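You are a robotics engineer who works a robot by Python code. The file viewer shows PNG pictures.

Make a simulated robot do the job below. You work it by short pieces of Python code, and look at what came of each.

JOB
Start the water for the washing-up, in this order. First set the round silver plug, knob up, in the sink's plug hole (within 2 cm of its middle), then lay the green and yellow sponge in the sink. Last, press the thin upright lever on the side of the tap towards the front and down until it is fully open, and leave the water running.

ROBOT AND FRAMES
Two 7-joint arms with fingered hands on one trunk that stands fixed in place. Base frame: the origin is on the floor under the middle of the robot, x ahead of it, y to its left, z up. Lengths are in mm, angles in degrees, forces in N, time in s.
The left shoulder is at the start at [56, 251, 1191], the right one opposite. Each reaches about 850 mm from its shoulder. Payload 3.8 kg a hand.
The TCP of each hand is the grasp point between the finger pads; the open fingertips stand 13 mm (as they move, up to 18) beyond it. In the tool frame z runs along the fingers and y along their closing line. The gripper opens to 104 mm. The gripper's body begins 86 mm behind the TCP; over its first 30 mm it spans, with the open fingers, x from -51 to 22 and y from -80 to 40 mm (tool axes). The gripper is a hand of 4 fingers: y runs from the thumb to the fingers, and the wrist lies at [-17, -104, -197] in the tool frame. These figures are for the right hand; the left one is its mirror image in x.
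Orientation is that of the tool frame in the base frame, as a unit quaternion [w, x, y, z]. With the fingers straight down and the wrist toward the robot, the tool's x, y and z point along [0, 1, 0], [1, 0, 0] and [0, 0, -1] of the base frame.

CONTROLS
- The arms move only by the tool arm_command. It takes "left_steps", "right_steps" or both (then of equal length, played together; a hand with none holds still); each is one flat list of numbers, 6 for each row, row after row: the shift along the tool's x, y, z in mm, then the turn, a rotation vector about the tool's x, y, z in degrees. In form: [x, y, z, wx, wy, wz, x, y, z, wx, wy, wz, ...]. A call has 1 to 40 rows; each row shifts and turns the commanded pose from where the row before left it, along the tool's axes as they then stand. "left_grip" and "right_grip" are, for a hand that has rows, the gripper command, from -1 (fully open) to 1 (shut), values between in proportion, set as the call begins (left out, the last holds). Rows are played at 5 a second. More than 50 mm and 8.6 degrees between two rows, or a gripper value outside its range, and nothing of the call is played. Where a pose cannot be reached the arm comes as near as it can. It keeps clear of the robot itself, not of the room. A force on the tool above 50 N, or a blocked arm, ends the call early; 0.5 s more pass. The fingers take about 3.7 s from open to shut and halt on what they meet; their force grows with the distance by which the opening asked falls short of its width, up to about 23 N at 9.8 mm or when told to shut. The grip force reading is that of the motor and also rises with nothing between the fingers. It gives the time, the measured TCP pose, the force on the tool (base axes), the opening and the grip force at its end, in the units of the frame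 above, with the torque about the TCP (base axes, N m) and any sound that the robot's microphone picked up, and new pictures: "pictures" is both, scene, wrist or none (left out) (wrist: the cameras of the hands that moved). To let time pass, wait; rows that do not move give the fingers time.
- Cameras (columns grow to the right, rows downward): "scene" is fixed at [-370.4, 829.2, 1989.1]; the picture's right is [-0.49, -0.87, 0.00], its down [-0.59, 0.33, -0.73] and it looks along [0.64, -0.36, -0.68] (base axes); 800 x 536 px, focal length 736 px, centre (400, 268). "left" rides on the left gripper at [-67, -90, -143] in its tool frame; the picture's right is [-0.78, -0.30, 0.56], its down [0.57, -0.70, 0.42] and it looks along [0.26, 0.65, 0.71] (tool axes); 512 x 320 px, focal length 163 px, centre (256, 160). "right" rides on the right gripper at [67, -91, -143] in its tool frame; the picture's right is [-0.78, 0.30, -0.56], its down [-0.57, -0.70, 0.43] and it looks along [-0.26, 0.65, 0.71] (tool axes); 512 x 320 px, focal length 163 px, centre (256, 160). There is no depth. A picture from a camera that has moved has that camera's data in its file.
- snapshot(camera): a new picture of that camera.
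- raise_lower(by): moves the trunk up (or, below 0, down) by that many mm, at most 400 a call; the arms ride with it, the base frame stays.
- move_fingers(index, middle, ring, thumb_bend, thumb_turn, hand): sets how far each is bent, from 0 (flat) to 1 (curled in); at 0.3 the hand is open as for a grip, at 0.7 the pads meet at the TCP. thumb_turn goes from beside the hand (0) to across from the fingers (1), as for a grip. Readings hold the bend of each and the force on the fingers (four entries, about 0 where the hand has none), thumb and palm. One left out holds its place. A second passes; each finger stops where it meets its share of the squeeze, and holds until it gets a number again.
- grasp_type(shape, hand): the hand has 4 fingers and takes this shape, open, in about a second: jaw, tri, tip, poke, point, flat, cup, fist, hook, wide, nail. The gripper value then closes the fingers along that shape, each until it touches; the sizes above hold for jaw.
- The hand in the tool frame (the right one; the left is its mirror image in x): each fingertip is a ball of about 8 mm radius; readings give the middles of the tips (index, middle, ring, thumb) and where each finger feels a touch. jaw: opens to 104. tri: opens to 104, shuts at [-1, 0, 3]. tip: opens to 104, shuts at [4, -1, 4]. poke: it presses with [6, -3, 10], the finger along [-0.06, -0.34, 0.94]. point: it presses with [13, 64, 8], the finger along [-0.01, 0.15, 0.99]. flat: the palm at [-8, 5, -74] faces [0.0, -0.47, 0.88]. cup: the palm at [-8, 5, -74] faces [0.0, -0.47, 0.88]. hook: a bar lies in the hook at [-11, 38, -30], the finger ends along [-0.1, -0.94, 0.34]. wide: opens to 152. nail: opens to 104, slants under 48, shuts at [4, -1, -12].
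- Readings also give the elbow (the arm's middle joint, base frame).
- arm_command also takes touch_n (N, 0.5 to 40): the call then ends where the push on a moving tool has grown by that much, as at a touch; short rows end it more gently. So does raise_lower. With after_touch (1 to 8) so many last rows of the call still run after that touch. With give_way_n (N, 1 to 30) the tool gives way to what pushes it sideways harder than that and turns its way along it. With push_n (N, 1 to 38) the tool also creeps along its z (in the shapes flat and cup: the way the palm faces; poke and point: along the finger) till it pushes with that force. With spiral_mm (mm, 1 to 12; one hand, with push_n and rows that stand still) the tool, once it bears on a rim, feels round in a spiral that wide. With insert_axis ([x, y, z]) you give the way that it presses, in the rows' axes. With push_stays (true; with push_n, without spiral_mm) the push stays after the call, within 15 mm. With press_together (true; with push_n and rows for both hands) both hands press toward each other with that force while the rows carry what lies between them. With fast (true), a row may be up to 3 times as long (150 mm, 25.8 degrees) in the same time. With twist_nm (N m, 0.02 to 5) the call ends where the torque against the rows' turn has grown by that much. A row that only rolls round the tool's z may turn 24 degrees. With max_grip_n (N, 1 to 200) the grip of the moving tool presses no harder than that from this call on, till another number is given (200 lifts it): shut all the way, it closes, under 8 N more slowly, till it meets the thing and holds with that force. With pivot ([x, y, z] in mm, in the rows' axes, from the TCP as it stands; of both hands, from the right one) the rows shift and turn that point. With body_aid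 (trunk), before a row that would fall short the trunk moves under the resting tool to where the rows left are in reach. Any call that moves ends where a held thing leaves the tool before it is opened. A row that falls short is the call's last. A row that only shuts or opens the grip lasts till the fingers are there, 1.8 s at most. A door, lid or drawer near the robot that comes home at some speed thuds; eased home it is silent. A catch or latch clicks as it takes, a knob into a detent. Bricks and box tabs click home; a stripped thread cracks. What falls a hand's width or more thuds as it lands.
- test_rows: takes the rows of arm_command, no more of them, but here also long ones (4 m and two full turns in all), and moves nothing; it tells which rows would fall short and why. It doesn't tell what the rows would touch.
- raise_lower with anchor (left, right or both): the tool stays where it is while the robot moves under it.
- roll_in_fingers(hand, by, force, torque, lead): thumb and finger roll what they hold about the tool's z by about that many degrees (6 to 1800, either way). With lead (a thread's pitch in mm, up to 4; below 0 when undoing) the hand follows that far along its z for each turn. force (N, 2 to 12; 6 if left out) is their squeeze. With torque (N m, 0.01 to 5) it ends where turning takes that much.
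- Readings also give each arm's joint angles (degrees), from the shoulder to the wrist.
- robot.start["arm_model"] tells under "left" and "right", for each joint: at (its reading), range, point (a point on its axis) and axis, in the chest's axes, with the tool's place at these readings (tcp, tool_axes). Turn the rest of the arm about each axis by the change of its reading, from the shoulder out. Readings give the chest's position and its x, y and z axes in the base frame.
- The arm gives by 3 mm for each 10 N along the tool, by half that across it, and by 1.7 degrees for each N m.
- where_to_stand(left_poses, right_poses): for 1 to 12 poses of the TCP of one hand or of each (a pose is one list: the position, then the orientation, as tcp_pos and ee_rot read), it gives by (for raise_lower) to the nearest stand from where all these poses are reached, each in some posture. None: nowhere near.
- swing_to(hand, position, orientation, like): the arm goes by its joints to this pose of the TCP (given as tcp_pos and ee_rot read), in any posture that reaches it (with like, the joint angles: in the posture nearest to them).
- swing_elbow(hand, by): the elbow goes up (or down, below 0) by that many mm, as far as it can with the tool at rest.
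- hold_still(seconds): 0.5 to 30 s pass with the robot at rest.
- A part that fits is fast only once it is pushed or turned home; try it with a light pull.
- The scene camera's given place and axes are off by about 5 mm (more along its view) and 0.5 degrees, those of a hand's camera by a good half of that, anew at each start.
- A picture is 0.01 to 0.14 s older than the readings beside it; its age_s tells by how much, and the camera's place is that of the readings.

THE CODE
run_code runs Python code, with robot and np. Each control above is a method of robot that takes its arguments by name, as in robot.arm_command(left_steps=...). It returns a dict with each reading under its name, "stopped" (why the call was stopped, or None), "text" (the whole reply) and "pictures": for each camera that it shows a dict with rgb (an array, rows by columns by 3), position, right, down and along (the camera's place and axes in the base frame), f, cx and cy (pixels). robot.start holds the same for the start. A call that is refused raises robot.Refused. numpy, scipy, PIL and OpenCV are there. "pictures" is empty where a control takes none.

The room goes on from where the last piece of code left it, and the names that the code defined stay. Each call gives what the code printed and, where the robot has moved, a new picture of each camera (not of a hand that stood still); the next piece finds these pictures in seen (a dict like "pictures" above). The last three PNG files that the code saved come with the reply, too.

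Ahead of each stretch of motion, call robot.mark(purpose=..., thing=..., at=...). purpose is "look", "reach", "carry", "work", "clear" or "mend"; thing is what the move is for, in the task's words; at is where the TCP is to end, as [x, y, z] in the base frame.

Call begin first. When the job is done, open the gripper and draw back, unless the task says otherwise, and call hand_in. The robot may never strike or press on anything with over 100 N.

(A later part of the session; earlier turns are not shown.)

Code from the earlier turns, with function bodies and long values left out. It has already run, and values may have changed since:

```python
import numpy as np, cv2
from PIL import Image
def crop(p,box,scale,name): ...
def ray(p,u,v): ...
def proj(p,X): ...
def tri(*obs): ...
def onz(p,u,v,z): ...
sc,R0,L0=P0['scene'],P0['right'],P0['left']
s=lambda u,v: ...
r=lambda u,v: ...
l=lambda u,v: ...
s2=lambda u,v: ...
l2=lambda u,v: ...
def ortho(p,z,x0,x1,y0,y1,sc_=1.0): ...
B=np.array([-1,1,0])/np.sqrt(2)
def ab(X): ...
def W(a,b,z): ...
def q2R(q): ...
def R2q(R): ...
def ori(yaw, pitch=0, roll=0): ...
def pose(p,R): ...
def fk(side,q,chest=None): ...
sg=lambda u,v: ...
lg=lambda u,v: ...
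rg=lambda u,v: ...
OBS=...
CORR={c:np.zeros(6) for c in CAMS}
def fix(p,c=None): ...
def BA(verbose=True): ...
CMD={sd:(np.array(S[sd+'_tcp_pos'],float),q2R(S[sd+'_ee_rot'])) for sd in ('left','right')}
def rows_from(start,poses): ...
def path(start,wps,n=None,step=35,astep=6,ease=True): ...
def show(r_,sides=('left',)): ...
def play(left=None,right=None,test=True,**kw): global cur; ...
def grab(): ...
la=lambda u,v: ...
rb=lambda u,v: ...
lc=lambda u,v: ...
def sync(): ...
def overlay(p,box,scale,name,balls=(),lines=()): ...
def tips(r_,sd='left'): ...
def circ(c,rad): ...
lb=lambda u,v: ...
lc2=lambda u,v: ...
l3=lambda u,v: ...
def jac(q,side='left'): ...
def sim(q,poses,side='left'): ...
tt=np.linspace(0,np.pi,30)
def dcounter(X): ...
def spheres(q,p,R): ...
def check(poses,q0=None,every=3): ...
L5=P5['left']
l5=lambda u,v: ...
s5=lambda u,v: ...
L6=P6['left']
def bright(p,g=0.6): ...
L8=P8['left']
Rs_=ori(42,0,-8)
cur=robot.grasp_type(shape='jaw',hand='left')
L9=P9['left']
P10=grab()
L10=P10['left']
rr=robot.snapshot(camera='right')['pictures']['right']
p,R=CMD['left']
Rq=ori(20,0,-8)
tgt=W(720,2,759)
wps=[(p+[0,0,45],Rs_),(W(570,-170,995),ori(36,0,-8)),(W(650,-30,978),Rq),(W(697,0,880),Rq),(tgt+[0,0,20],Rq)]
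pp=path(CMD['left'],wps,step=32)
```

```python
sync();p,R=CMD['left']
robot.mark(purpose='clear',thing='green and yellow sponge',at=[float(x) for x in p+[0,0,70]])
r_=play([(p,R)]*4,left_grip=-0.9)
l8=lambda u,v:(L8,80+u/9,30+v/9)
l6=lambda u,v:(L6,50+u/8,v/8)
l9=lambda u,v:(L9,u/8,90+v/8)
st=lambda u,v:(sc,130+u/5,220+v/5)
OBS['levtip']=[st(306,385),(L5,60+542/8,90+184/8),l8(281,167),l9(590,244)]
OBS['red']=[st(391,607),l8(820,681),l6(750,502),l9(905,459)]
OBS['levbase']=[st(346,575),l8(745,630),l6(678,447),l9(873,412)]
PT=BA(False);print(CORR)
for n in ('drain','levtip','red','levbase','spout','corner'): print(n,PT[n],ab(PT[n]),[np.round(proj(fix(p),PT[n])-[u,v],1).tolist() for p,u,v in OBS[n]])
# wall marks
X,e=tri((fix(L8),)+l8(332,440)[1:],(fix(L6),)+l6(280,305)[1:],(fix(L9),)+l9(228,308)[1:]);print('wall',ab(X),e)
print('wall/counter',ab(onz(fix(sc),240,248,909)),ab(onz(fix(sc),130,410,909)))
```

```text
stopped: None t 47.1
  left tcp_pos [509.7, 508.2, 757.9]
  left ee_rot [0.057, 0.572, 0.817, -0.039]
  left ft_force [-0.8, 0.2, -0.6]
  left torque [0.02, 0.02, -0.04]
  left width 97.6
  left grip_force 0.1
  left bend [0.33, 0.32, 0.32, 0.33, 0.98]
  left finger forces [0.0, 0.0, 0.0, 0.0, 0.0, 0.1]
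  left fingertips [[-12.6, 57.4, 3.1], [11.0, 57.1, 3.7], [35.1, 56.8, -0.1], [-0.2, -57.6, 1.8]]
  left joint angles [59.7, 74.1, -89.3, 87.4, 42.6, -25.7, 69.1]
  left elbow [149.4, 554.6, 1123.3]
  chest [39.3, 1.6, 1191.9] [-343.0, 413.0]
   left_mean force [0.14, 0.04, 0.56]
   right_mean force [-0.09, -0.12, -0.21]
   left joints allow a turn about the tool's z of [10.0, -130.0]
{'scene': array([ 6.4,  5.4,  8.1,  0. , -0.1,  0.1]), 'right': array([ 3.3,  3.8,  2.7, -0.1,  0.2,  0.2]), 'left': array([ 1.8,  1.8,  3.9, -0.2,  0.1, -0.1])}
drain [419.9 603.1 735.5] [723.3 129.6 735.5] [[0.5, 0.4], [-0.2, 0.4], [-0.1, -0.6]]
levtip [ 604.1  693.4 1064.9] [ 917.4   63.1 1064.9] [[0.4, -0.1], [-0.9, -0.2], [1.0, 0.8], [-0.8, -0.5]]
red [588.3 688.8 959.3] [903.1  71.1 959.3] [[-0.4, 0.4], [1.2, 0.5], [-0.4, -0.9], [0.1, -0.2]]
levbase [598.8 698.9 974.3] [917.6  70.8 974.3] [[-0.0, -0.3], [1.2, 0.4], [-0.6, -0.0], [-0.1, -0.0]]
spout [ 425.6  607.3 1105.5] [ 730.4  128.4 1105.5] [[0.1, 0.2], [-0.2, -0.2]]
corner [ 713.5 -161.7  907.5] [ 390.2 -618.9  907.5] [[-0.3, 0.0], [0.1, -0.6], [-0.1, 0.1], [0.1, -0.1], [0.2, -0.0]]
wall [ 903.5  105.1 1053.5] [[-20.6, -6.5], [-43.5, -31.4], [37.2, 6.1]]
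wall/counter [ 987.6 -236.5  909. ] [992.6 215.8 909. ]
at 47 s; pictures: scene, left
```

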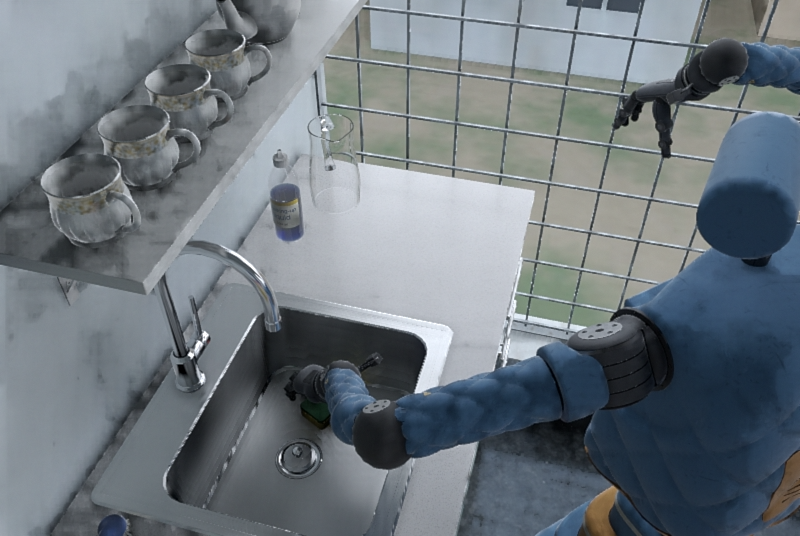

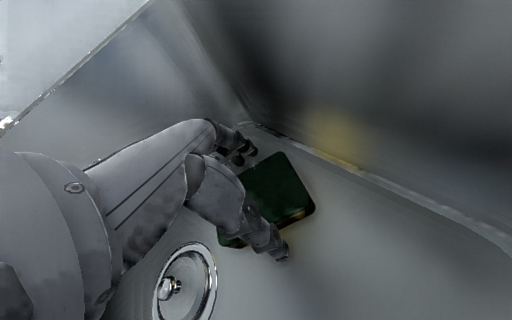

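```python
P12=grab();sync()
TAP=np.r_[[[919,128,z] for z in np.arange(912,1160,8)],np.stack([825+94*np.cos(tt),128+0*tt,1160+94*np.sin(tt)],1),[[731,128,z] for z in (1150,1140,1130,1120,1110,1100)]]
PIV=np.array([918,71.5,959.])
def lev(th,r):
    t=np.radians(th);return W(PIV[0]-r*np.sin(t),PIV[1]-r*0.08,PIV[2]+r*np.cos(t))
def nrm(th): t=np.radians(th);return W(np.cos(t),0,np.sin(t))
TIPS=np.array([[-9.1,28,3.9],[10.9,28.5,4.1],[32.5,29,1.5]]);FD=np.array([0,-.15,.99])
def fingerpts(p,R): return np.array([p+R.apply(t-FD*s_) for t in TIPS for s_ in np.arange(0,70,2.)])
def gap(p,R,th):
    L=np.array([lev(th,r) for r in np.arange(20,105,1.5)]);F=fingerpts(p,R)
    D=np.linalg.norm(F[:,None]-L[None],axis=2);i,j=np.unravel_index(D.argmin(),D.shape)
    return D.min()-11.5,i//35,(i%35)*2,20+1.5*j,ab((L[j]-F[i])/D.min())
def handat(th,R,r=80,db=5,extra=0):
    for off in np.arange(45,-5,-.25):
        p=lev(th,r)+nrm(th)*off+B*db-R.apply(TIPS[1])
        g_=gap(p,R,th)
        if g_[0]<=0: break
    return p+nrm(th)*extra,off,g_
np.set_printoptions(precision=2)
for yaw,pit,rol in ((68,15,22),(62,20,20)):
    Rl=ori(yaw,pit,rol);print(yaw,pit,rol,'x',ab(Rl.apply([1,0,0])),'fd',ab(Rl.apply(FD)))
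    for th in (0,15,30,45,60,75,90):
        p,off,g_=handat(th,Rl);print('  ',th,ab(p),off,g_,'thumb',np.linalg.norm(p+Rl.apply([0,-29,4])-lev(th,106)).round())
    p0=handat(0,Rl,extra=10)[0];pre=p0+[0,0,45]-B*15
    p,R=CMD['left']
    wps=[(p+[0,0,55],R),(W(712,-5,910),ori(30,4,-3)),(W(750,-35,1020),ori(48,10,10)),(W(850,5,1085),Rl),(pre,Rl),(p0,Rl)]
    pp=path(CMD['left'],wps)+[(handat(th,Rl)[0],Rl) for th in range(0,91,15)]
    print(robot.test_rows(left_steps=rows_from(CMD['left'],pp))['text']);check(pp,every=2)
np.set_printoptions(precision=1)
# shelf front lower edge from two views
def plane_az(p,uv):
    o,d=ray(fix(p),*uv);o=ab(o);d=ab(d);return o[[0,2]],d[[0,2]]
o1,d1=plane_az(sc,(250,160));o2,d2=plane_az(L0,(110,72))
t=np.linalg.solve(np.c_[d1,-d2],o2-o1);print('shelf edge a,z',o1+d1*t[0])
```

```text
68 15 22 x [-0.45  0.82  0.36] fd [-0.06  0.38 -0.93]
   0 [ 907.78   48.66 1031.35] 10.5 (np.float64(-0.23220089616665085), np.int64(1), np.int64(10), np.float64(89.0), array([-0.98, -0.17, -0.02])) thumb 62.0
   15 [ 886.47   48.66 1031.28] 10.25 (np.float64(-0.0955052720429812), np.int64(1), np.int64(0), np.float64(80.0), array([-0.87, -0.44, -0.23])) thumb 56.0
   30 [ 866.15   48.66 1025.76] 10.25 (np.float64(-0.09550527204294212), np.int64(1), np.int64(0), np.float64(80.0), array([-0.78, -0.44, -0.45])) thumb 50.0
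   45 [ 847.95   48.66 1015.17] 10.25 (np.float64(-0.09550527204295634), np.int64(1), np.int64(0), np.float64(80.0), array([-0.64, -0.44, -0.64])) thumb 43.0
   60 [ 833.12   48.66 1000.23] 10.25 (np.float64(-0.095505272042951), np.int64(1), np.int64(0), np.float64(80.0), array([-0.45, -0.44, -0.78])) thumb 38.0
   75 [822.65  48.66 981.96] 10.25 (np.float64(-0.09550527204291193), np.int64(1), np.int64(0), np.float64(80.0), array([-0.23, -0.44, -0.87])) thumb 34.0
   90 [817.28  48.66 961.6 ] 10.25 (np.float64(-0.09550527204293857), np.int64(1), np.int64(0), np.float64(80.0), array([ 0.  , -0.44, -0.9 ])) thumb 32.0
left hand would fall short: row 17 (row 17: the arm is stretched; short by 5.0 mm and 0.0 degrees; another posture of the arm reaches the last pose; with body_aid the robot looks for a place from which the rows are in reach)
left fingertips at the last pose, as now bent (base frame): [[574.0, 663.0, 968.0], [553.0, 670.0, 975.0], [533.0, 674.0, 988.0], [522.0, 563.0, 944.0]]
0 [720.  -1. 769.] el [ 498.  285. 1127.] q [ 61.  74. -90.  88.  45. -27.  67.] counter 46 fing tap 101 fore
2 [719.  -1. 827.] el [ 491.  304. 1150.] q [ 67.  80. -87.  96.  49. -35.  64.] counter 63 fing tap 73 fore
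4 [713.  -5. 894.] el [ 486.  316. 1166.] q [ 72.  83. -83. 107.  44. -52.  72.] counter 68 fing tap 79 hand
6 [719. -11. 952.] el [ 497.  298. 1169.] q [ 78.  79. -79. 110.  43. -72.  75.] counter 98 fing tap 84 hand
8 [ 742.  -29. 1003.] el [ 520.  247. 1170.] q [ 84.  70. -77. 104.  41. -89.  75.] counter 132 thumb tap 106 hand
10 [ 766.  -34. 1043.] el [ 534.  198. 1179.] q [  90.   61.  -78.   93.   37. -101.   73.] counter 162 thumb tap 107 fore
12 [ 813.  -13. 1076.] el [ 540.  156. 1194.] q [  95.   53.  -80.   74.   33. -104.   67.] counter 192 thumb tap 99 fore
14 [ 869.   12. 1084.] el [ 538.  104. 1203.] q [ 97.  44. -82.  48.  29. -97.  60.] counter 198 thumb tap 74 fing
16 [ 920.   37. 1071.] el [ 524.   38. 1207.] q [ 98.  32. -82.  15.  28. -77.  50.] counter 180 thumb tap 54 fing
18 [ 918.   49. 1031.] el [ 531.   61. 1185.] q [ 93.  36. -82.  22.  28. -78.  54.] counter 140 thumb tap 42 fing
20 [ 886.   49. 1031.] el [ 540.  126. 1179.] q [ 92.  48. -82.  48.  29. -90.  62.] counter 143 thumb tap 36 fing
22 [ 848.   49. 1015.] el [ 538.  164. 1170.] q [ 89.  55. -82.  65.  30. -98.  69.] counter 134 fing tap 46 fing
24 [823.  49. 982.] el [ 535.  180. 1157.] q [  84.   57.  -82.   73.   30. -100.   75.] counter 102 fing tap 60 fing
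25 [817.  49. 962.] el [ 534.  182. 1149.] q [ 82.  57. -83.  74.  30. -99.  78.] counter 83 fing tap 64 fing
62 20 20 x [-0.39  0.86  0.32] fd [ 0.07  0.38 -0.93]
   0 [ 908.5    51.12 1029.37] 12.75 (np.float64(-0.2183292117479212), np.int64(1), np.int64(24), np.float64(102.5), array([-0.98,  0.2 ,  0.03])) thumb 63.0
   15 [ 884.95   51.12 1029.3 ] 10.25 (np.float64(-0.0955052720429812), np.int64(1), np.int64(0), np.float64(80.0), array([-0.87, -0.44, -0.23])) thumb 58.0
   30 [ 864.63   51.12 1023.78] 10.25 (np.float64(-0.09550527204294212), np.int64(1), np.int64(0), np.float64(80.0), array([-0.78, -0.44, -0.45])) thumb 51.0
   45 [ 846.43   51.12 1013.19] 10.25 (np.float64(-0.09550527204295634), np.int64(1), np.int64(0), np.float64(80.0), array([-0.64, -0.44, -0.64])) thumb 44.0
   60 [831.6   51.12 998.25] 10.25 (np.float64(-0.095505272042951), np.int64(1), np.int64(0), np.float64(80.0), array([-0.45, -0.44, -0.78])) thumb 38.0
   75 [821.13  51.12 979.98] 10.25 (np.float64(-0.09550527204291193), np.int64(1), np.int64(0), np.float64(80.0), array([-0.23, -0.44, -0.87])) thumb 33.0
   90 [815.75  51.12 959.62] 10.25 (np.float64(-0.09550527204293857), np.int64(1), np.int64(0), np.float64(80.0), array([ 0.  , -0.44, -0.9 ])) thumb 31.0
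every row is in reach
left fingertips at the last pose, as now bent (base frame): [[576.0, 659.0, 971.0], [555.0, 668.0, 977.0], [535.0, 674.0, 989.0], [515.0, 568.0, 937.0]]
0 [720.  -1. 770.] el [ 497.  285. 1127.] q [ 61.  75. -89.  88.  45. -27.  67.] counter 46 fing tap 101 fore
2 [719.  -1. 828.] el [ 491.  304. 1150.] q [ 67.  80. -87.  96.  49. -35.  64.] counter 63 fing tap 73 fore
4 [712.  -5. 896.] el [ 486.  316. 1166.] q [ 72.  83. -83. 107.  44. -53.  73.] counter 69 fing tap 79 hand
6 [720. -12. 955.] el [ 498.  296. 1169.] q [ 78.  79. -79. 110.  43. -73.  76.] counter 99 fing tap 85 hand
8 [ 743.  -30. 1006.] el [ 522.  244. 1170.] q [ 84.  69. -77. 103.  40. -90.  75.] counter 133 thumb tap 107 hand
10 [ 776.  -31. 1050.] el [ 534.  198. 1180.] q [  90.   61.  -78.   92.   35. -101.   72.] counter 168 thumb tap 106 fore
12 [ 838.   -1. 1084.] el [ 539.  162. 1192.] q [  95.   54.  -81.   73.   28. -100.   66.] counter 195 thumb tap 92 fore
14 [ 905.   28. 1080.] el [ 540.  128. 1195.] q [ 95.  48. -82.  50.  26. -86.  59.] counter 185 thumb tap 60 fing
16 [ 921.   47. 1044.] el [ 540.  128. 1180.] q [ 92.  48. -82.  46.  26. -80.  60.] counter 149 thumb tap 46 fing
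18 [ 909.   51. 1029.] el [ 539.  148. 1173.] q [ 90.  52. -82.  53.  26. -83.  64.] counter 135 thumb tap 39 fing
20 [ 865.   51. 1024.] el [ 536.  187. 1170.] q [ 88.  59. -83.  71.  26. -92.  69.] counter 140 thumb tap 42 fing
22 [832.  51. 998.] el [ 531.  207. 1162.] q [ 85.  62. -83.  81.  26. -96.  76.] counter 120 fing tap 58 fing
24 [816.  51. 960.] el [ 529.  211. 1149.] q [ 81.  63. -85.  84.  26. -96.  81.] counter 85 fing tap 69 fing
shelf edge a,z [ 757.2 1383.2]
at 47 s; pictures: scene
```

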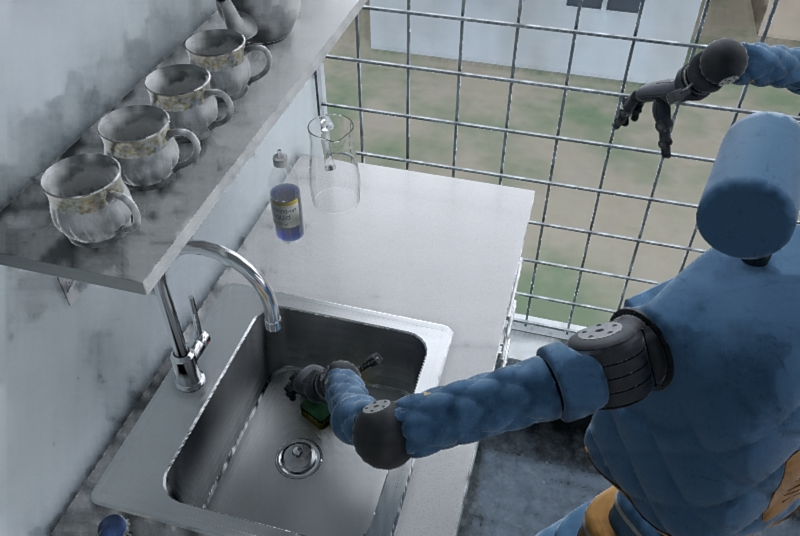

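```python
Rl=ori(62,20,20)
p,R=CMD['left']
r_=play(path(CMD['left'],[(p+[0,0,60],R)],n=5))
sync();p,R=CMD['left']
p0=handat(0,Rl,extra=9)[0];pre=p0+[0,0,52]-B*8
robot.mark(purpose='reach',thing='thin upright lever of the tap',at=[float(x) for x in p0])
wps=[(W(712,-5,910),ori(30,4,-3)),(W(750,-35,1020),ori(48,10,10)),(W(850,10,1087),Rl),(pre,Rl)]
pp=path(CMD['left'],wps,step=32);check(pp)
r_=play(pp,left_grip=0.2)
```

```text
stopped: None t 48.7
  left tcp_pos [509.4, 510.2, 818.2]
  left ee_rot [0.057, 0.572, 0.817, -0.039]
  left ft_force [0.2, 0.6, -0.2]
  left torque [0.05, 0.0, -0.03]
  left width 97.6
  left grip_force 0.1
  left bend [0.33, 0.32, 0.32, 0.33, 0.98]
  left finger forces [0.1, 0.0, 0.1, 0.1, 0.0, 0.0]
  left fingertips [[-12.6, 57.4, 3.1], [11.0, 57.1, 3.7], [35.1, 56.8, -0.1], [-0.2, -57.6, 1.8]]
  left joint angles [65.0, 79.8, -87.1, 94.6, 51.2, -32.2, 61.0]
  left elbow [129.8, 562.1, 1149.7]
  chest [39.3, 1.6, 1191.9] [-343.0, 413.0]
   left joints allow a turn about the tool's z of [10.0, -150.0]
0 [719.  -0. 829.] el [ 490.  306. 1150.] q [ 66.  80. -86.  96.  50. -35.  63.] counter 64 fing tap 71 fore
3 [712.  -5. 910.] el [ 486.  316. 1168.] q [ 72.  83. -81. 109.  43. -56.  74.] counter 75 fing tap 79 hand
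6 [736. -25. 991.] el [ 515.  260. 1168.] q [ 82.  72. -77. 106.  41. -86.  75.] counter 124 fing tap 101 hand
9 [ 780.  -27. 1055.] el [ 535.  196. 1180.] q [  90.   60.  -77.   91.   34. -101.   71.] counter 172 thumb tap 105 fore
12 [ 861.   15. 1087.] el [ 540.  154. 1193.] q [ 95.  53. -81.  67.  26. -97.  63.] counter 200 thumb tap 77 fing
15 [ 918.   43. 1081.] el [ 540.  127. 1195.] q [ 95.  48. -81.  47.  25. -83.  57.] counter 186 thumb tap 49 fing
stopped: None t 52.3
  left tcp_pos [618.1, 679.1, 1079.1]
  left ee_rot [-0.125, 0.205, 0.949, 0.205]
  left ft_force [-0.5, -0.1, 0.7]
  left torque [0.02, -0.03, -0.04]
  left width 41.2
  left grip_force 0.0
  left bend [0.54, 0.54, 0.54, 0.54, 1.0]
  left finger forces [0.1, 0.0, 0.0, 0.1, 0.0, 0.0]
  left fingertips [[-8.7, 29.0, 4.0], [11.4, 28.6, 4.0], [31.9, 29.0, 0.1], [0.0, -29.7, 2.4]]
  left joint angles [95.1, 49.4, -80.2, 48.8, 24.9, -84.4, 57.0]
  left elbow [286.6, 476.4, 1193.1]
  chest [40.5, 0.6, 1191.7] [-343.0, 413.0]
   left joints allow a turn about the tool's z of [70.0, -20.0]
at 52 s; pictures: scene, left
```

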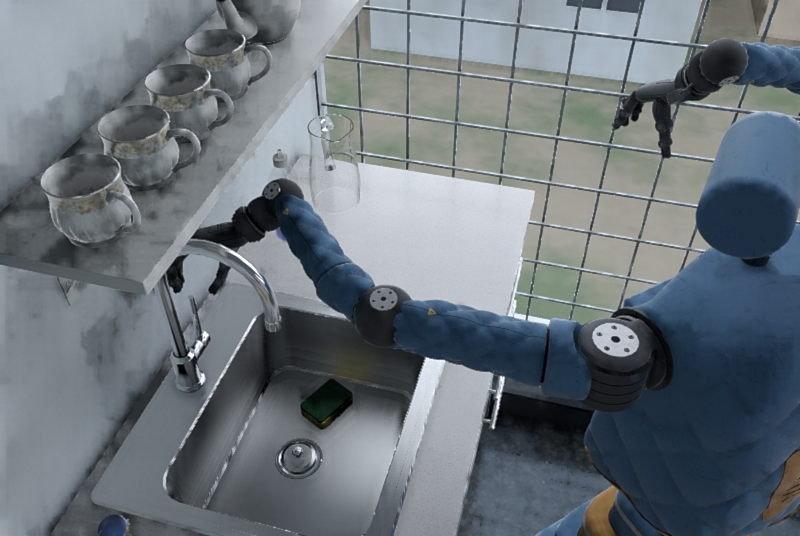

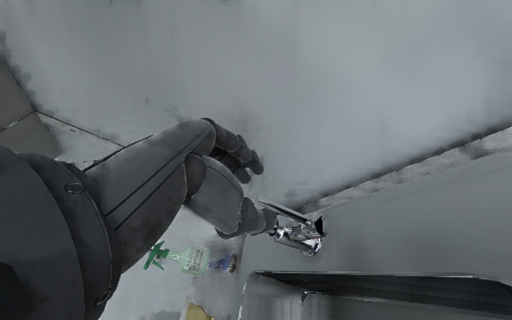

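```python
P13=grab();L13=P13['left'];S13=P13['scene'];sync()
bl=[(t,8,(255,0,0)) for t in tips(cur)]+[(lev(0,106),4,(0,255,0)),(lev(0,15),4,(0,255,0)),(PT['red'],2,(255,255,0))]
overlay(bright(L13),(220,140,340,270),8,'a.png',bl)
overlay(bright(S13),(140,230,260,400),6,'b.png',bl)
print(ab(tips(cur)))
```

```text
[[ 947.5   45.3 1082.6]
 [ 939.4   62.6 1088.9]
 [ 931.    78.8 1099.1]
 [ 891.    35.9 1066.9]]
at 52 s; pictures: a.png, b.png
```

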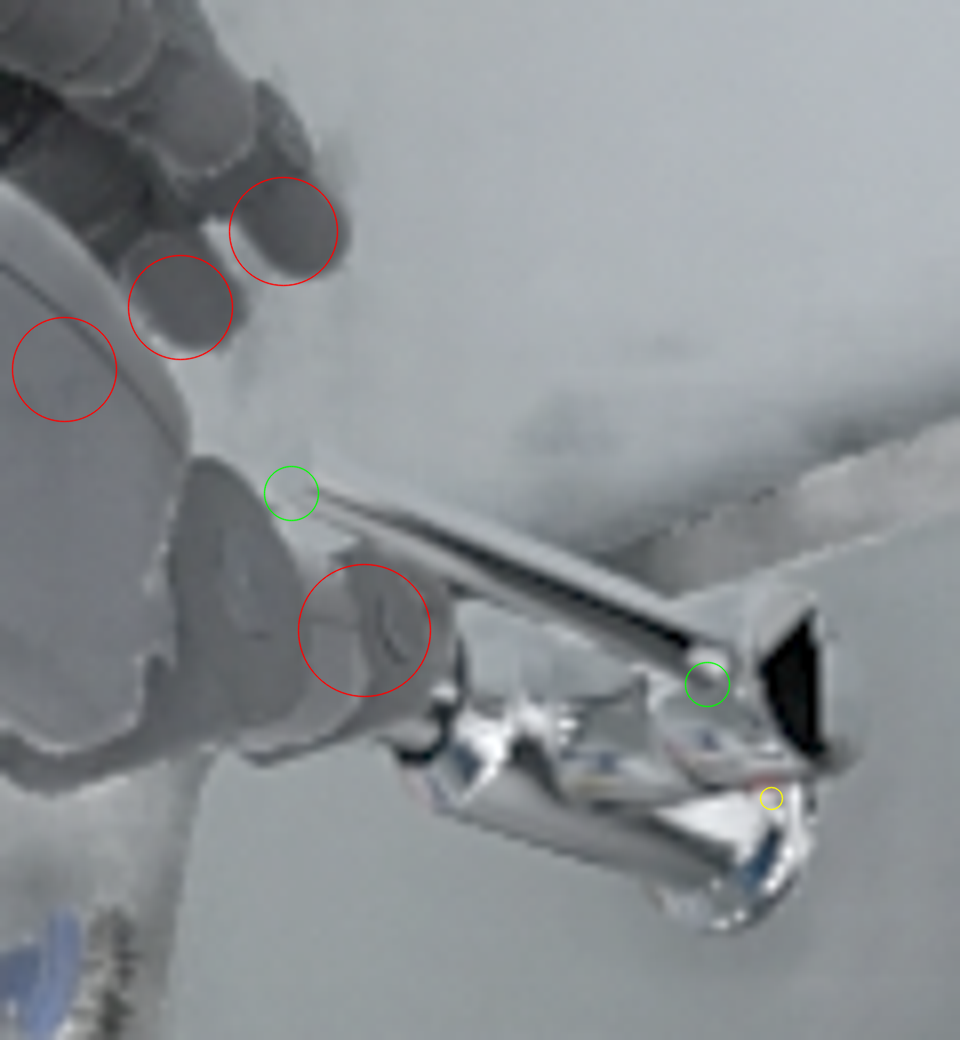

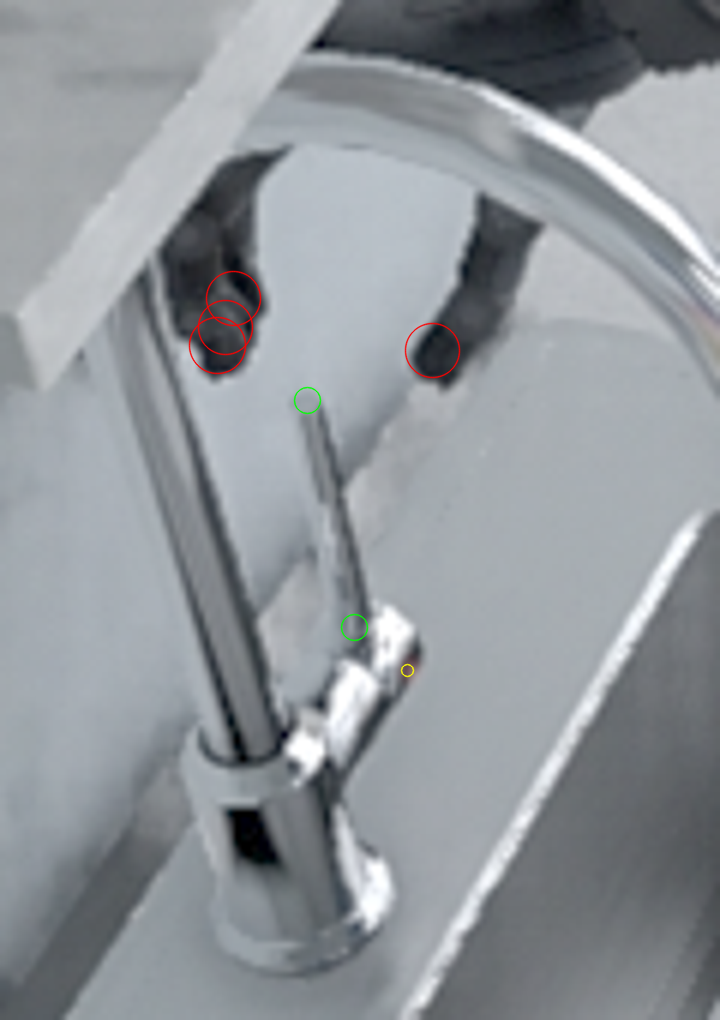

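```python
PIV=np.array([919,71.5,959.])
TIPS=np.array(cur['left_fingertips'][:3])
p0=handat(0,Rl,extra=8)[0]
r_=play(path(CMD['left'],[(p0,Rl)],n=5))
if max(r_['left_finger forces'])<1.5 and not r_['stopped']:
    sync()
    robot.mark(purpose='work',thing='thin upright lever of the tap',at=[float(x) for x in handat(80,Rl)[0]])
    pp=[(handat(0,Rl,extra=4)[0],Rl)]+[(handat(th,Rl)[0],Rl) for th in np.arange(0,31,3)]
    r_=play(pp,touch_n=12)
    print(ab(tips(cur)))
```

```text
stopped: None t 54.3
  left tcp_pos [613.9, 684.3, 1031.9]
  left ee_rot [-0.124, 0.206, 0.948, 0.206]
  left ft_force [-0.4, -0.5, -0.1]
  left torque [-0.05, -0.01, 0.04]
  left width 41.2
  left grip_force 0.0
  left bend [0.54, 0.54, 0.54, 0.54, 1.0]
  left finger forces [0.1, 0.0, 0.0, 0.0, 0.1, 0.0]
  left fingertips [[-8.7, 29.0, 4.0], [11.4, 28.6, 4.0], [31.9, 29.0, 0.1], [0.0, -29.7, 2.4]]
  left joint angles [90.6, 51.2, -82.5, 50.7, 25.9, -81.4, 62.4]
  left elbow [282.1, 482.2, 1176.0]
  chest [40.3, 0.6, 1191.8] [-343.0, 413.0]
   left joints allow a turn about the tool's z of [70.0, -20.0]
stopped: None t 57.1
  left tcp_pos [575.2, 652.7, 1022.7]
  left ee_rot [-0.122, 0.202, 0.949, 0.21]
  left ft_force [0.6, 8.9, 1.8]
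  left torque [-0.07, -0.04, -0.01]
  left width 42.6
  left grip_force 0.1
  left bend [0.54, 0.54, 0.54, 0.54, 1.0]
  left finger forces [6.3, 12.2, 0.0, 0.1, 0.0, 0.0]
  left fingertips [[-8.8, 29.5, 3.6], [10.4, 29.3, 4.5], [31.9, 29.0, 0.1], [0.0, -29.7, 2.4]]
  left joint angles [87.5, 60.1, -81.8, 72.4, 25.2, -92.2, 70.0]
  left elbow [238.6, 514.5, 1167.6]
  chest [40.2, 2.2, 1192.8] [-343.0, 413.0]
   left_touch [[-5.0, 26.3, 5.9], [6.9, 26.6, 2.3], None, None]
   left joints allow a turn about the tool's z of [100.0, -50.0]
[[ 898.9   57.  1027. ]
 [ 891.3   73.9 1032.3]
 [ 881.7   90.5 1042.8]
 [ 842.2   47.5 1010.2]]
at 57 s; pictures: scene, left
```

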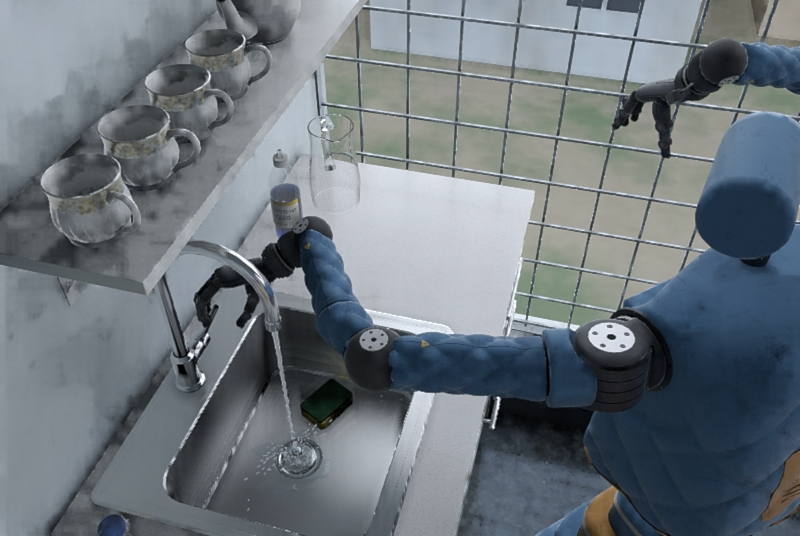

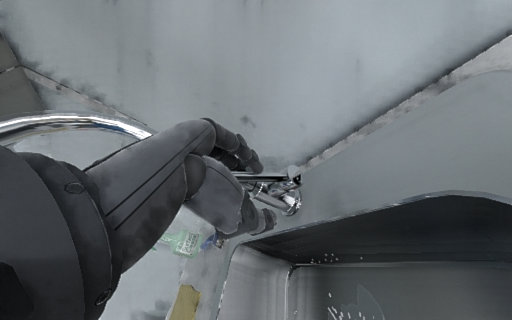

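```python
P14=grab();L14=P14['left'];S14=P14['scene']
p_,R_=np.array(cur['left_tcp_pos']),q2R(cur['left_ee_rot'])
print(ab(p_),ab(CMD['left'][0]),ab(cur['left_ft_force']))
for t in cur['left_touch']:
    if t: print(ab(p_+R_.apply(t)))
ln=[([lev(th,15),lev(th,106)],c) for th,c in ((20,(0,255,0)),(30,(255,255,0)))]
bl=[(t,8,(255,0,0)) for t in tips(cur)]
overlay(bright(L14),(200,130,320,240),8,'a.png',bl,ln)
overlay(bright(S14),(160,260,280,400),7,'b.png',bl,ln)
crop(bright(L14),(200,130,320,240),8,'c.png')
```

```text
[ 868.3   54.8 1022.7] [ 865.8   50.7 1023.5] [6.7 5.9 1.8]
[ 895.    60.3 1025.1]
[ 889.8   69.2 1032.1]
at 57 s; pictures: a.png, b.png, c.png
```

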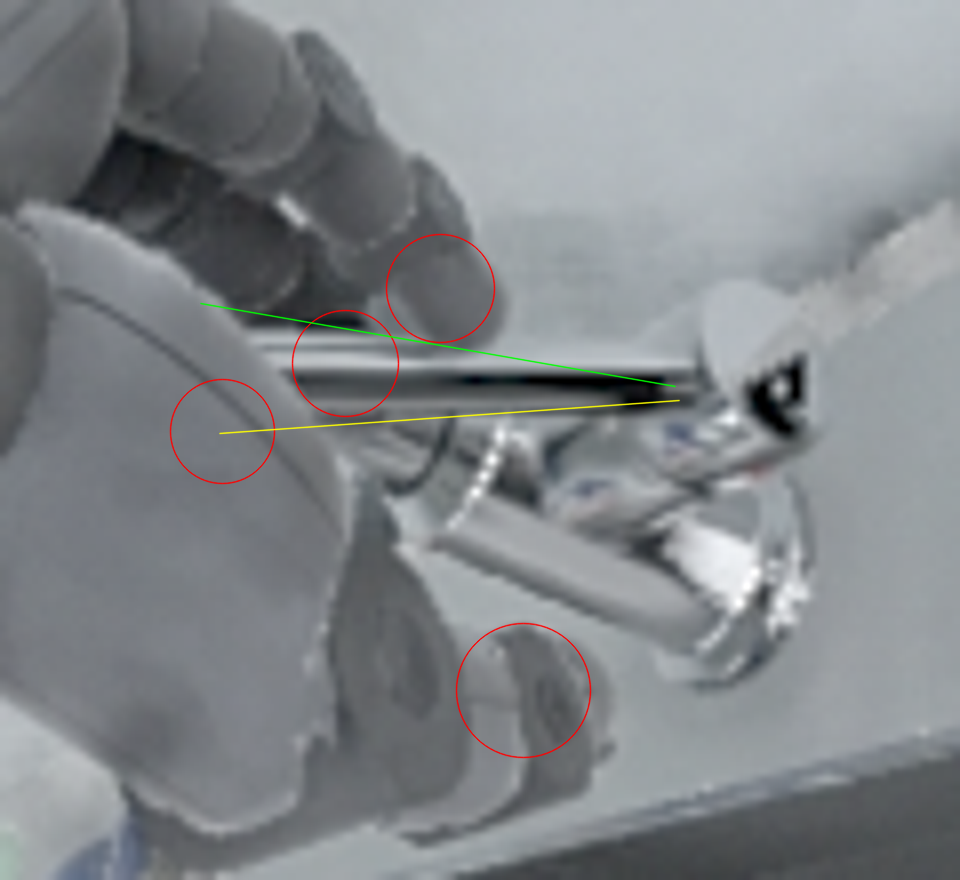

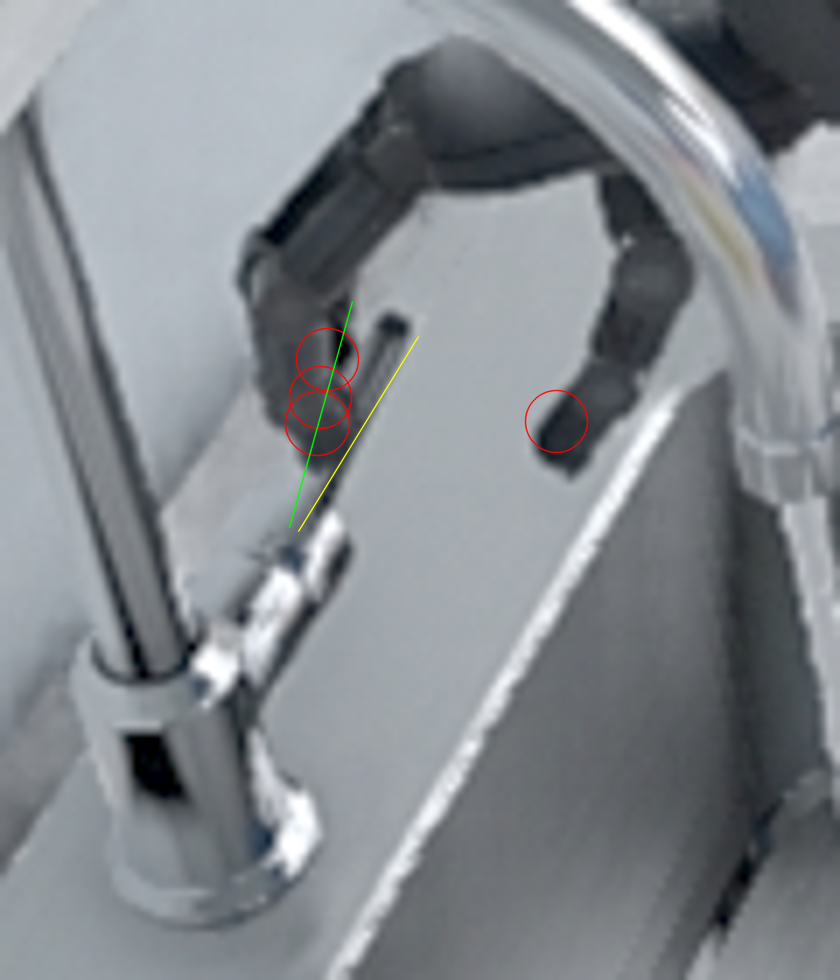

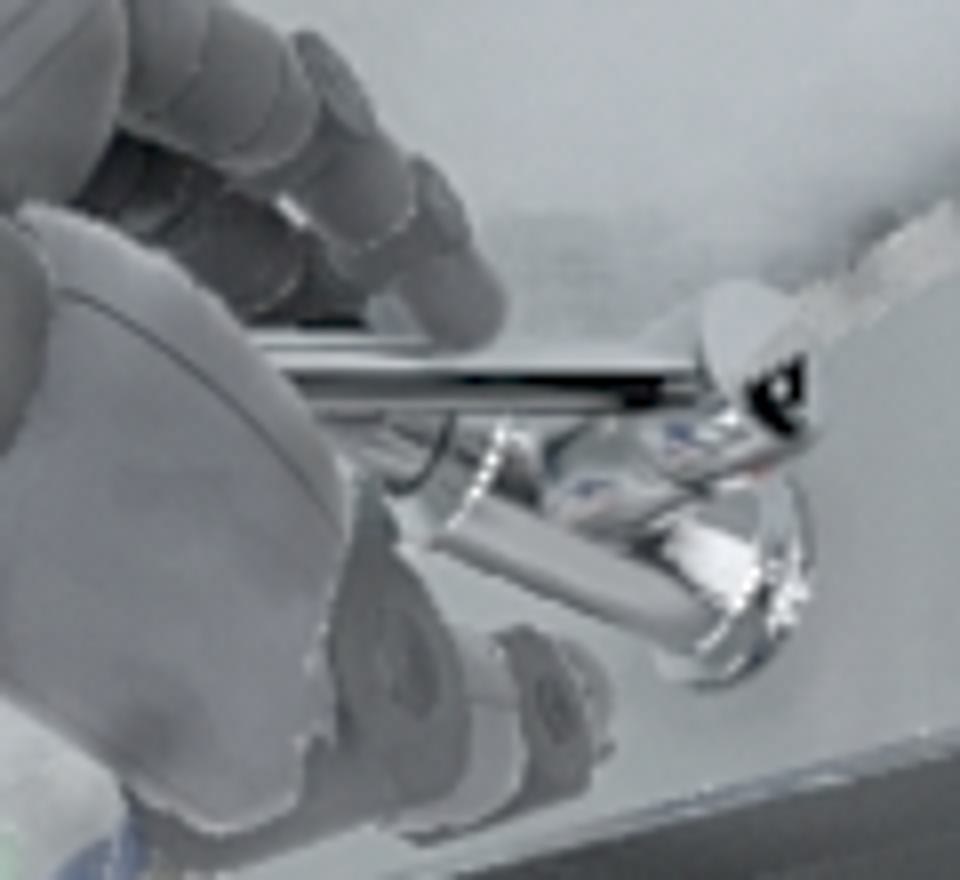

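```python
def arc(th,db=8): return lev(th,80)+nrm(th)*10.25+B*db-Rl.apply(TIPS[1])
ths=np.arange(32.5,97,2.5)
pp=[(arc(th,min(8.5,5+(th-30)*0.6)),Rl) for th in ths]
r_=play(pp,touch_n=8)
T=ab(tips(cur));print(T,ab(cur['left_ft_force']))
print('tip angle',np.degrees(np.arctan2(PIV[0]-T[1,0],T[1,2]-PIV[2])),np.hypot(PIV[0]-T[1,0],T[1,2]-PIV[2]))
```

```text
stopped: stopped in row 8 (left hand): the force on the tool changed by as much as was asked; the commanded pose now lies on the row's line, as far along as the tool got t 62.9
  left tcp_pos [562.6, 643.3, 1014.5]
  left ee_rot [-0.118, 0.206, 0.948, 0.214]
  left ft_force [5.5, 6.9, 1.5]
  left torque [0.01, -0.05, -0.14]
  left width 41.4
  left grip_force 0.1
  left bend [0.53, 0.55, 0.54, 0.54, 1.0]
  left finger forces [10.9, 9.3, 0.0, 0.0, 0.0, 0.1]
  left fingertips [[-8.8, 29.5, 3.6], [10.4, 26.8, 4.7], [31.9, 29.0, 0.1], [0.0, -29.7, 2.4]]
  left joint angles [85.8, 62.5, -81.3, 78.3, 25.0, -93.8, 72.4]
  left elbow [230.0, 524.5, 1167.1]
  chest [40.8, 1.8, 1193.1] [-343.0, 413.0]
   left_touch [[-5.8, 26.5, 7.4], [7.6, 23.9, 3.1], None, None]
   left joints allow a turn about the tool's z of [110.0, -60.0]
   stopped in row 8 (left hand) the force on the tool changed by as much as was asked; the commanded pose now lies on the row's line, as far along as the tool got
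[[ 883.3   58.9 1019.1]
 [ 873.7   75.3 1023.2]
 [ 866.3   92.6 1034.7]
 [ 826.7   50.  1001.8]] [8.8 1.  1.5]
tip angle 35.226471478736535 78.54855272335041
at 63 s; pictures: scene, left
```

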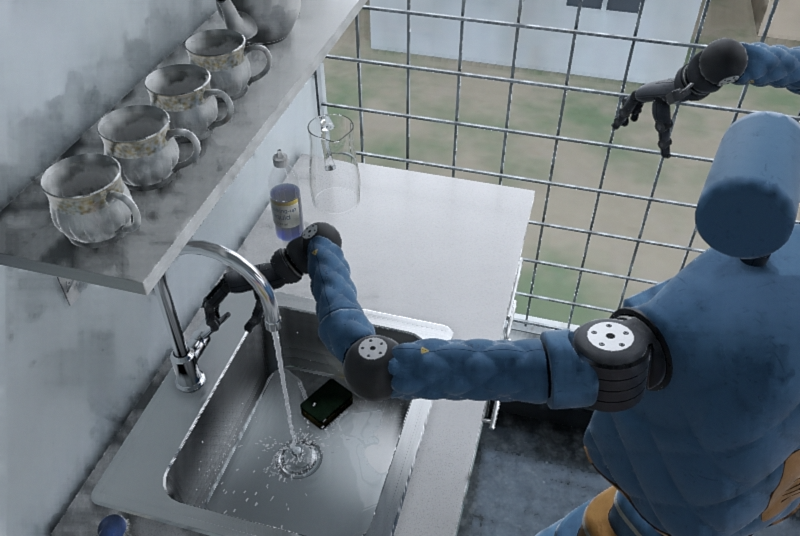

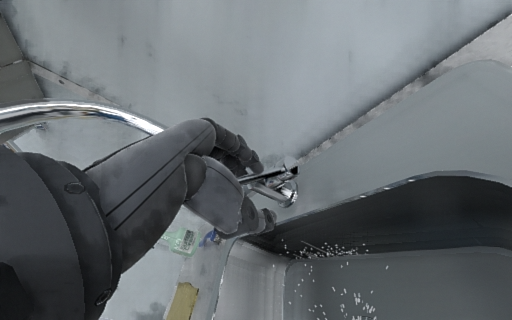

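```python
P15=grab();L15=P15['left'];S15=P15['scene']
ln=[([lev(th,15),lev(th,106)],c) for th,c in ((35,(0,255,0)),(45,(255,255,0)))]
bl=[(t,8,(255,0,0)) for t in tips(cur)]
overlay(bright(L15),(200,130,320,240),8,'a.png',bl,ln)
overlay(bright(S15),(160,260,280,400),7,'b.png',[],ln)
print(cur['text'])
```

```text
time_s: 62.9
left_tcp_pos: [562.6, 643.3, 1014.5]
left_ee_rot: [-0.118, 0.206, 0.948, 0.214]
left_ft_force: [5.5, 6.9, 1.5]
left_torque: [0.01, -0.05, -0.14]
left_width: 41.4
left_grip_force: 0.1
left_shape: jaw
left_bend: [0.53, 0.55, 0.54, 0.54, 1.0]
left_finger forces: [10.9, 9.3, 0.0, 0.0, 0.0, 0.1]
left_fingertips: [[-8.8, 29.5, 3.6], [10.4, 26.8, 4.7], [31.9, 29.0, 0.1], [0.0, -29.7, 2.4]]
left_touch: [[-5.8, 26.5, 7.4], [7.6, 23.9, 3.1], -, -]
left_joint angles: [85.8, 62.5, -81.3, 78.3, 25.0, -93.8, 72.4]
left_elbow: [230.0, 524.5, 1167.1]
right_tcp_pos: [432.7, -151.0, 1222.6]
right_ee_rot: [0.001, 0.708, 0.707, -0.001]
right_ft_force: [0.5, -0.5, 0.1]
right_torque: [0.0, 0.0, 0.0]
right_width: 104.0
right_grip_force: 0.1
right_shape: jaw
right_bend: [0.3, 0.3, 0.3, 0.3, 0.98]
right_finger forces: [0.0, 0.0, 0.1, 0.1, 0.0, 0.0]
right_fingertips: [[11.5, 59.4, 3.2], [-10.7, 60.0, 4.5], [-35.0, 59.9, 0.3], [0.8, -60.1, 0.4]]
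right_joint angles: [124.2, 42.6, -75.8, 120.2, -91.3, 100.3, -103.3]
right_elbow: [278.0, -447.5, 1320.2]
left joints allow a turn about the tool's z of: [110.0, -60.0]
trunk travel left (down, up): [-343.0, 413.0]
chest position: [40.8, 1.8, 1193.1]
chest axes: [[0.9949, -0.0002, -0.1007], [0.0, 1.0, -0.0017], [0.1007, 0.0016, 0.9949]]
stopped in row 8 (left hand): the force on the tool changed by as much as was asked; the commanded pose now lies on the row's line, as far along as the tool got
at 63 s; pictures: a.png, b.png
```

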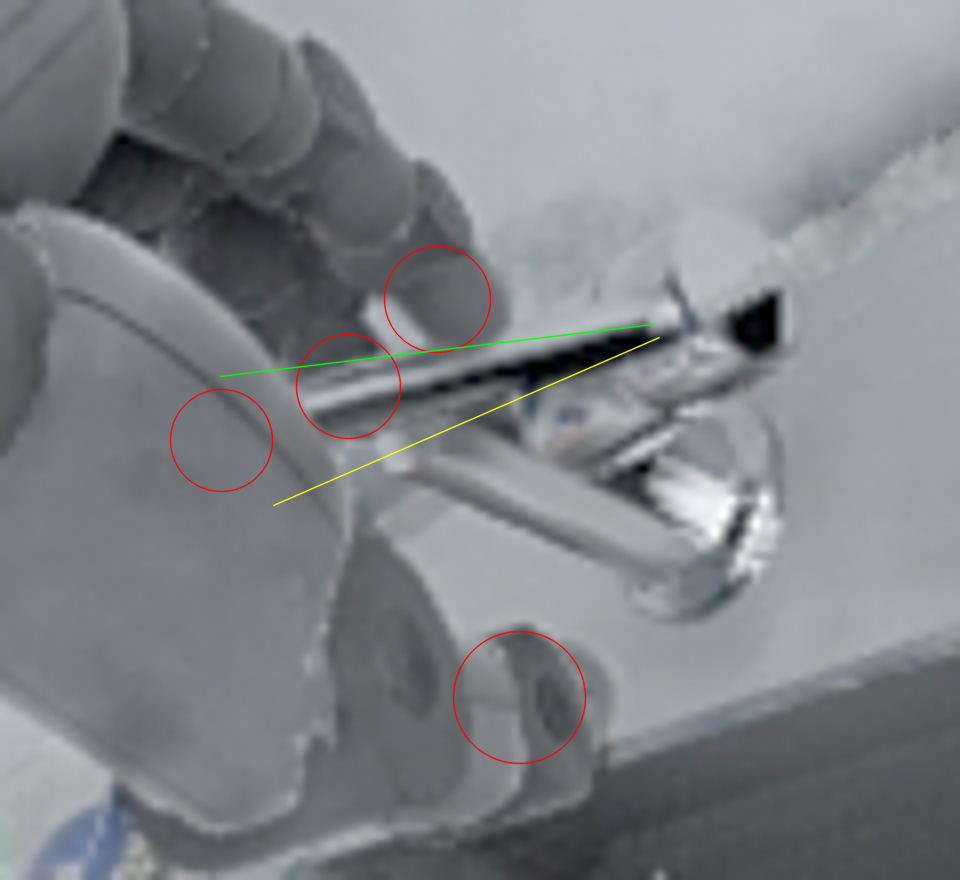

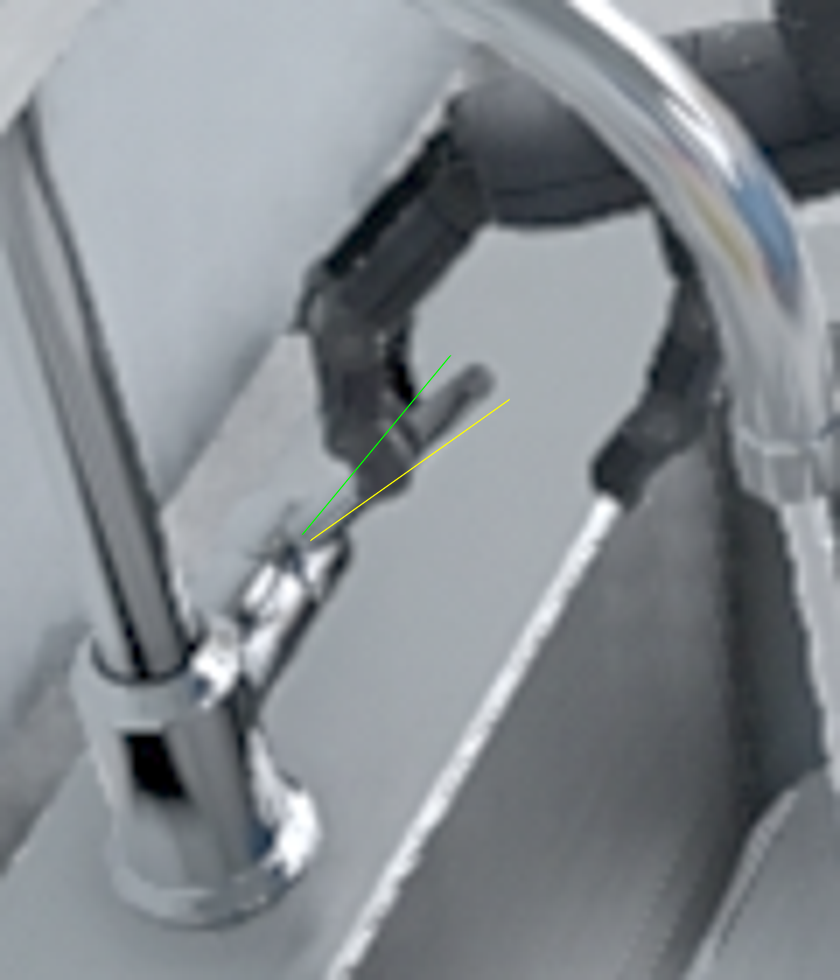

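```python
sync();p,R=CMD['left']
M=tips(cur)[1];m=ab(M)
ph0=np.arctan2(PIV[0]-m[0],m[2]-PIV[2]);r0=np.hypot(PIV[0]-m[0],m[2]-PIV[2])
def arc2(d):
    ph=ph0+np.radians(d);r__=r0-min(1.0,d*0.25)-0.05*d
    return p+W(PIV[0]-r__*np.sin(ph),m[1],PIV[2]+r__*np.cos(ph))-M
ds=np.r_[np.arange(1.5,12.1,1.5),np.arange(14,55,2)]
r_=play([(arc2(d),R) for d in ds],touch_n=11)
T=ab(tips(cur));print(T,ab(cur['left_ft_force']))
print('tip angle',np.degrees(np.arctan2(PIV[0]-T[1,0],T[1,2]-PIV[2])),np.hypot(PIV[0]-T[1,0],T[1,2]-PIV[2]))
```

```text
stopped: stopped in row 6 (left hand): the force on the tool changed by as much as was asked; the commanded pose now lies on the row's line, as far along as the tool got t 68.2
  left tcp_pos [563.6, 643.6, 1015.4]
  left ee_rot [-0.114, 0.204, 0.947, 0.218]
  left ft_force [7.9, 11.0, 4.3]
  left torque [0.08, -0.05, -0.14]
  left width 41.2
  left grip_force 0.1
  left bend [0.55, 0.55, 0.54, 0.53, 1.0]
  left finger forces [11.9, 5.7, 0.0, 0.1, 0.0, 0.0]
  left fingertips [[-10.1, 27.9, 3.7], [10.9, 28.4, 4.2], [31.9, 29.0, 0.1], [0.0, -29.7, 2.4]]
  left joint angles [85.5, 62.5, -80.9, 78.6, 24.2, -94.0, 72.9]
  left elbow [230.3, 522.9, 1163.1]
  chest [41.0, 2.2, 1193.1] [-343.0, 413.0]
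   left_touch [[-5.5, 27.0, 10.1], [6.4, 24.1, 3.8], None, None]
   left joints allow a turn about the tool's z of [110.0, -60.0]
   stopped in row 6 (left hand) the force on the tool changed by as much as was asked; the commanded pose now lies on the row's line, as far along as the tool got
[[ 883.3   56.9 1019.3]
 [ 875.6   75.5 1025.5]
 [ 867.    92.2 1035.7]
 [ 827.8   49.5 1002.4]] [13.4  2.2  4.3]
tip angle 33.14587489517814 79.36589196386839
at 69 s; pictures: scene
```

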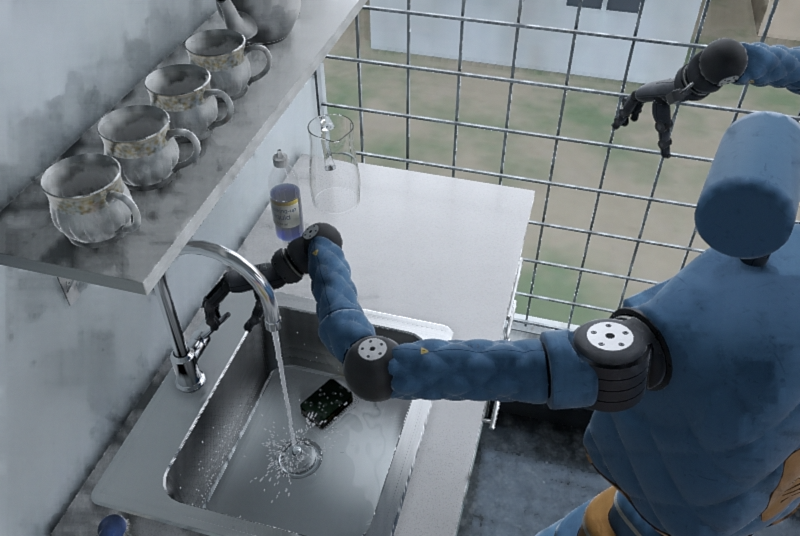

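```python
P16=grab();S16=P16['scene'];sync();p,R=CMD['left']
u=(lev(40,100)-lev(40,0))/100;n=nrm(40)
pp=[(p+n*a_+u*b_,R) for a_,b_ in ((2,0),(4,1),(6,4),(7,10),(8,18),(9,28),(11,40),(15,52))]
pp+=[(pp[-1][0]+W(-8,-10,6),R),(pp[-1][0]+W(-12,-18,8),R)]
final=W(640,-140,1090)
robot.mark(purpose='clear',thing='thin upright lever of the tap',at=[float(x) for x in final])
check(pp)
r_=play(pp,pictures='both')
S17=dict(r_['pictures']['scene']);S17['cam']='scene'
ims=[np.array(Image.fromarray(bright(x)['rgb']).crop((180,285,260,365)).resize((480,480),Image.BICUBIC)) for x in (S15,S16,S17)]
Image.fromarray(np.hstack(ims)).save('a.png')
overlay(bright(S17),(160,260,280,400),7,'b.png',[],ln)
```

```text
0 [ 855.   57. 1017.] el [ 534.  203. 1165.] q [ 85.  62. -81.  77.  24. -93.  73.] counter 137 thumb tap 41 fing
3 [ 853.   56. 1028.] el [ 534.  204. 1168.] q [ 86.  62. -81.  78.  24. -94.  72.] counter 148 thumb tap 43 fing
6 [ 836.   53. 1053.] el [ 533.  211. 1176.] q [ 89.  63. -80.  82.  25. -99.  70.] counter 176 fing tap 54 fing
9 [ 820.   34. 1073.] el [ 535.  202. 1182.] q [  91.   62.  -79.   85.   25. -104.   70.] counter 192 thumb tap 79 fing
stopped: None t 72.2
  left tcp_pos [554.7, 601.9, 1071.8]
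  left ee_rot [-0.122, 0.208, 0.947, 0.211]
  left ft_force [0.0, 1.0, 0.2]
  left torque [0.01, -0.02, 0.04]
  left width 40.5
  left grip_force 0.1
  left bend [0.54, 0.54, 0.54, 0.54, 1.0]
  left finger forces [0.0, 0.1, 0.0, 0.0, 0.0, 0.0]
  left fingertips [[-8.9, 29.3, 3.4], [10.7, 28.7, 4.5], [31.9, 29.0, 0.1], [0.0, -29.7, 2.4]]
  left joint angles [90.0, 61.9, -77.6, 85.5, 25.5, -104.8, 68.8]
  left elbow [234.3, 521.7, 1184.1]
  chest [40.2, 0.3, 1191.9] [-343.0, 413.0]
   left joints allow a turn about the tool's z of [130.0, -70.0]
at 73 s; pictures: scene, left, a.png, b.png
```

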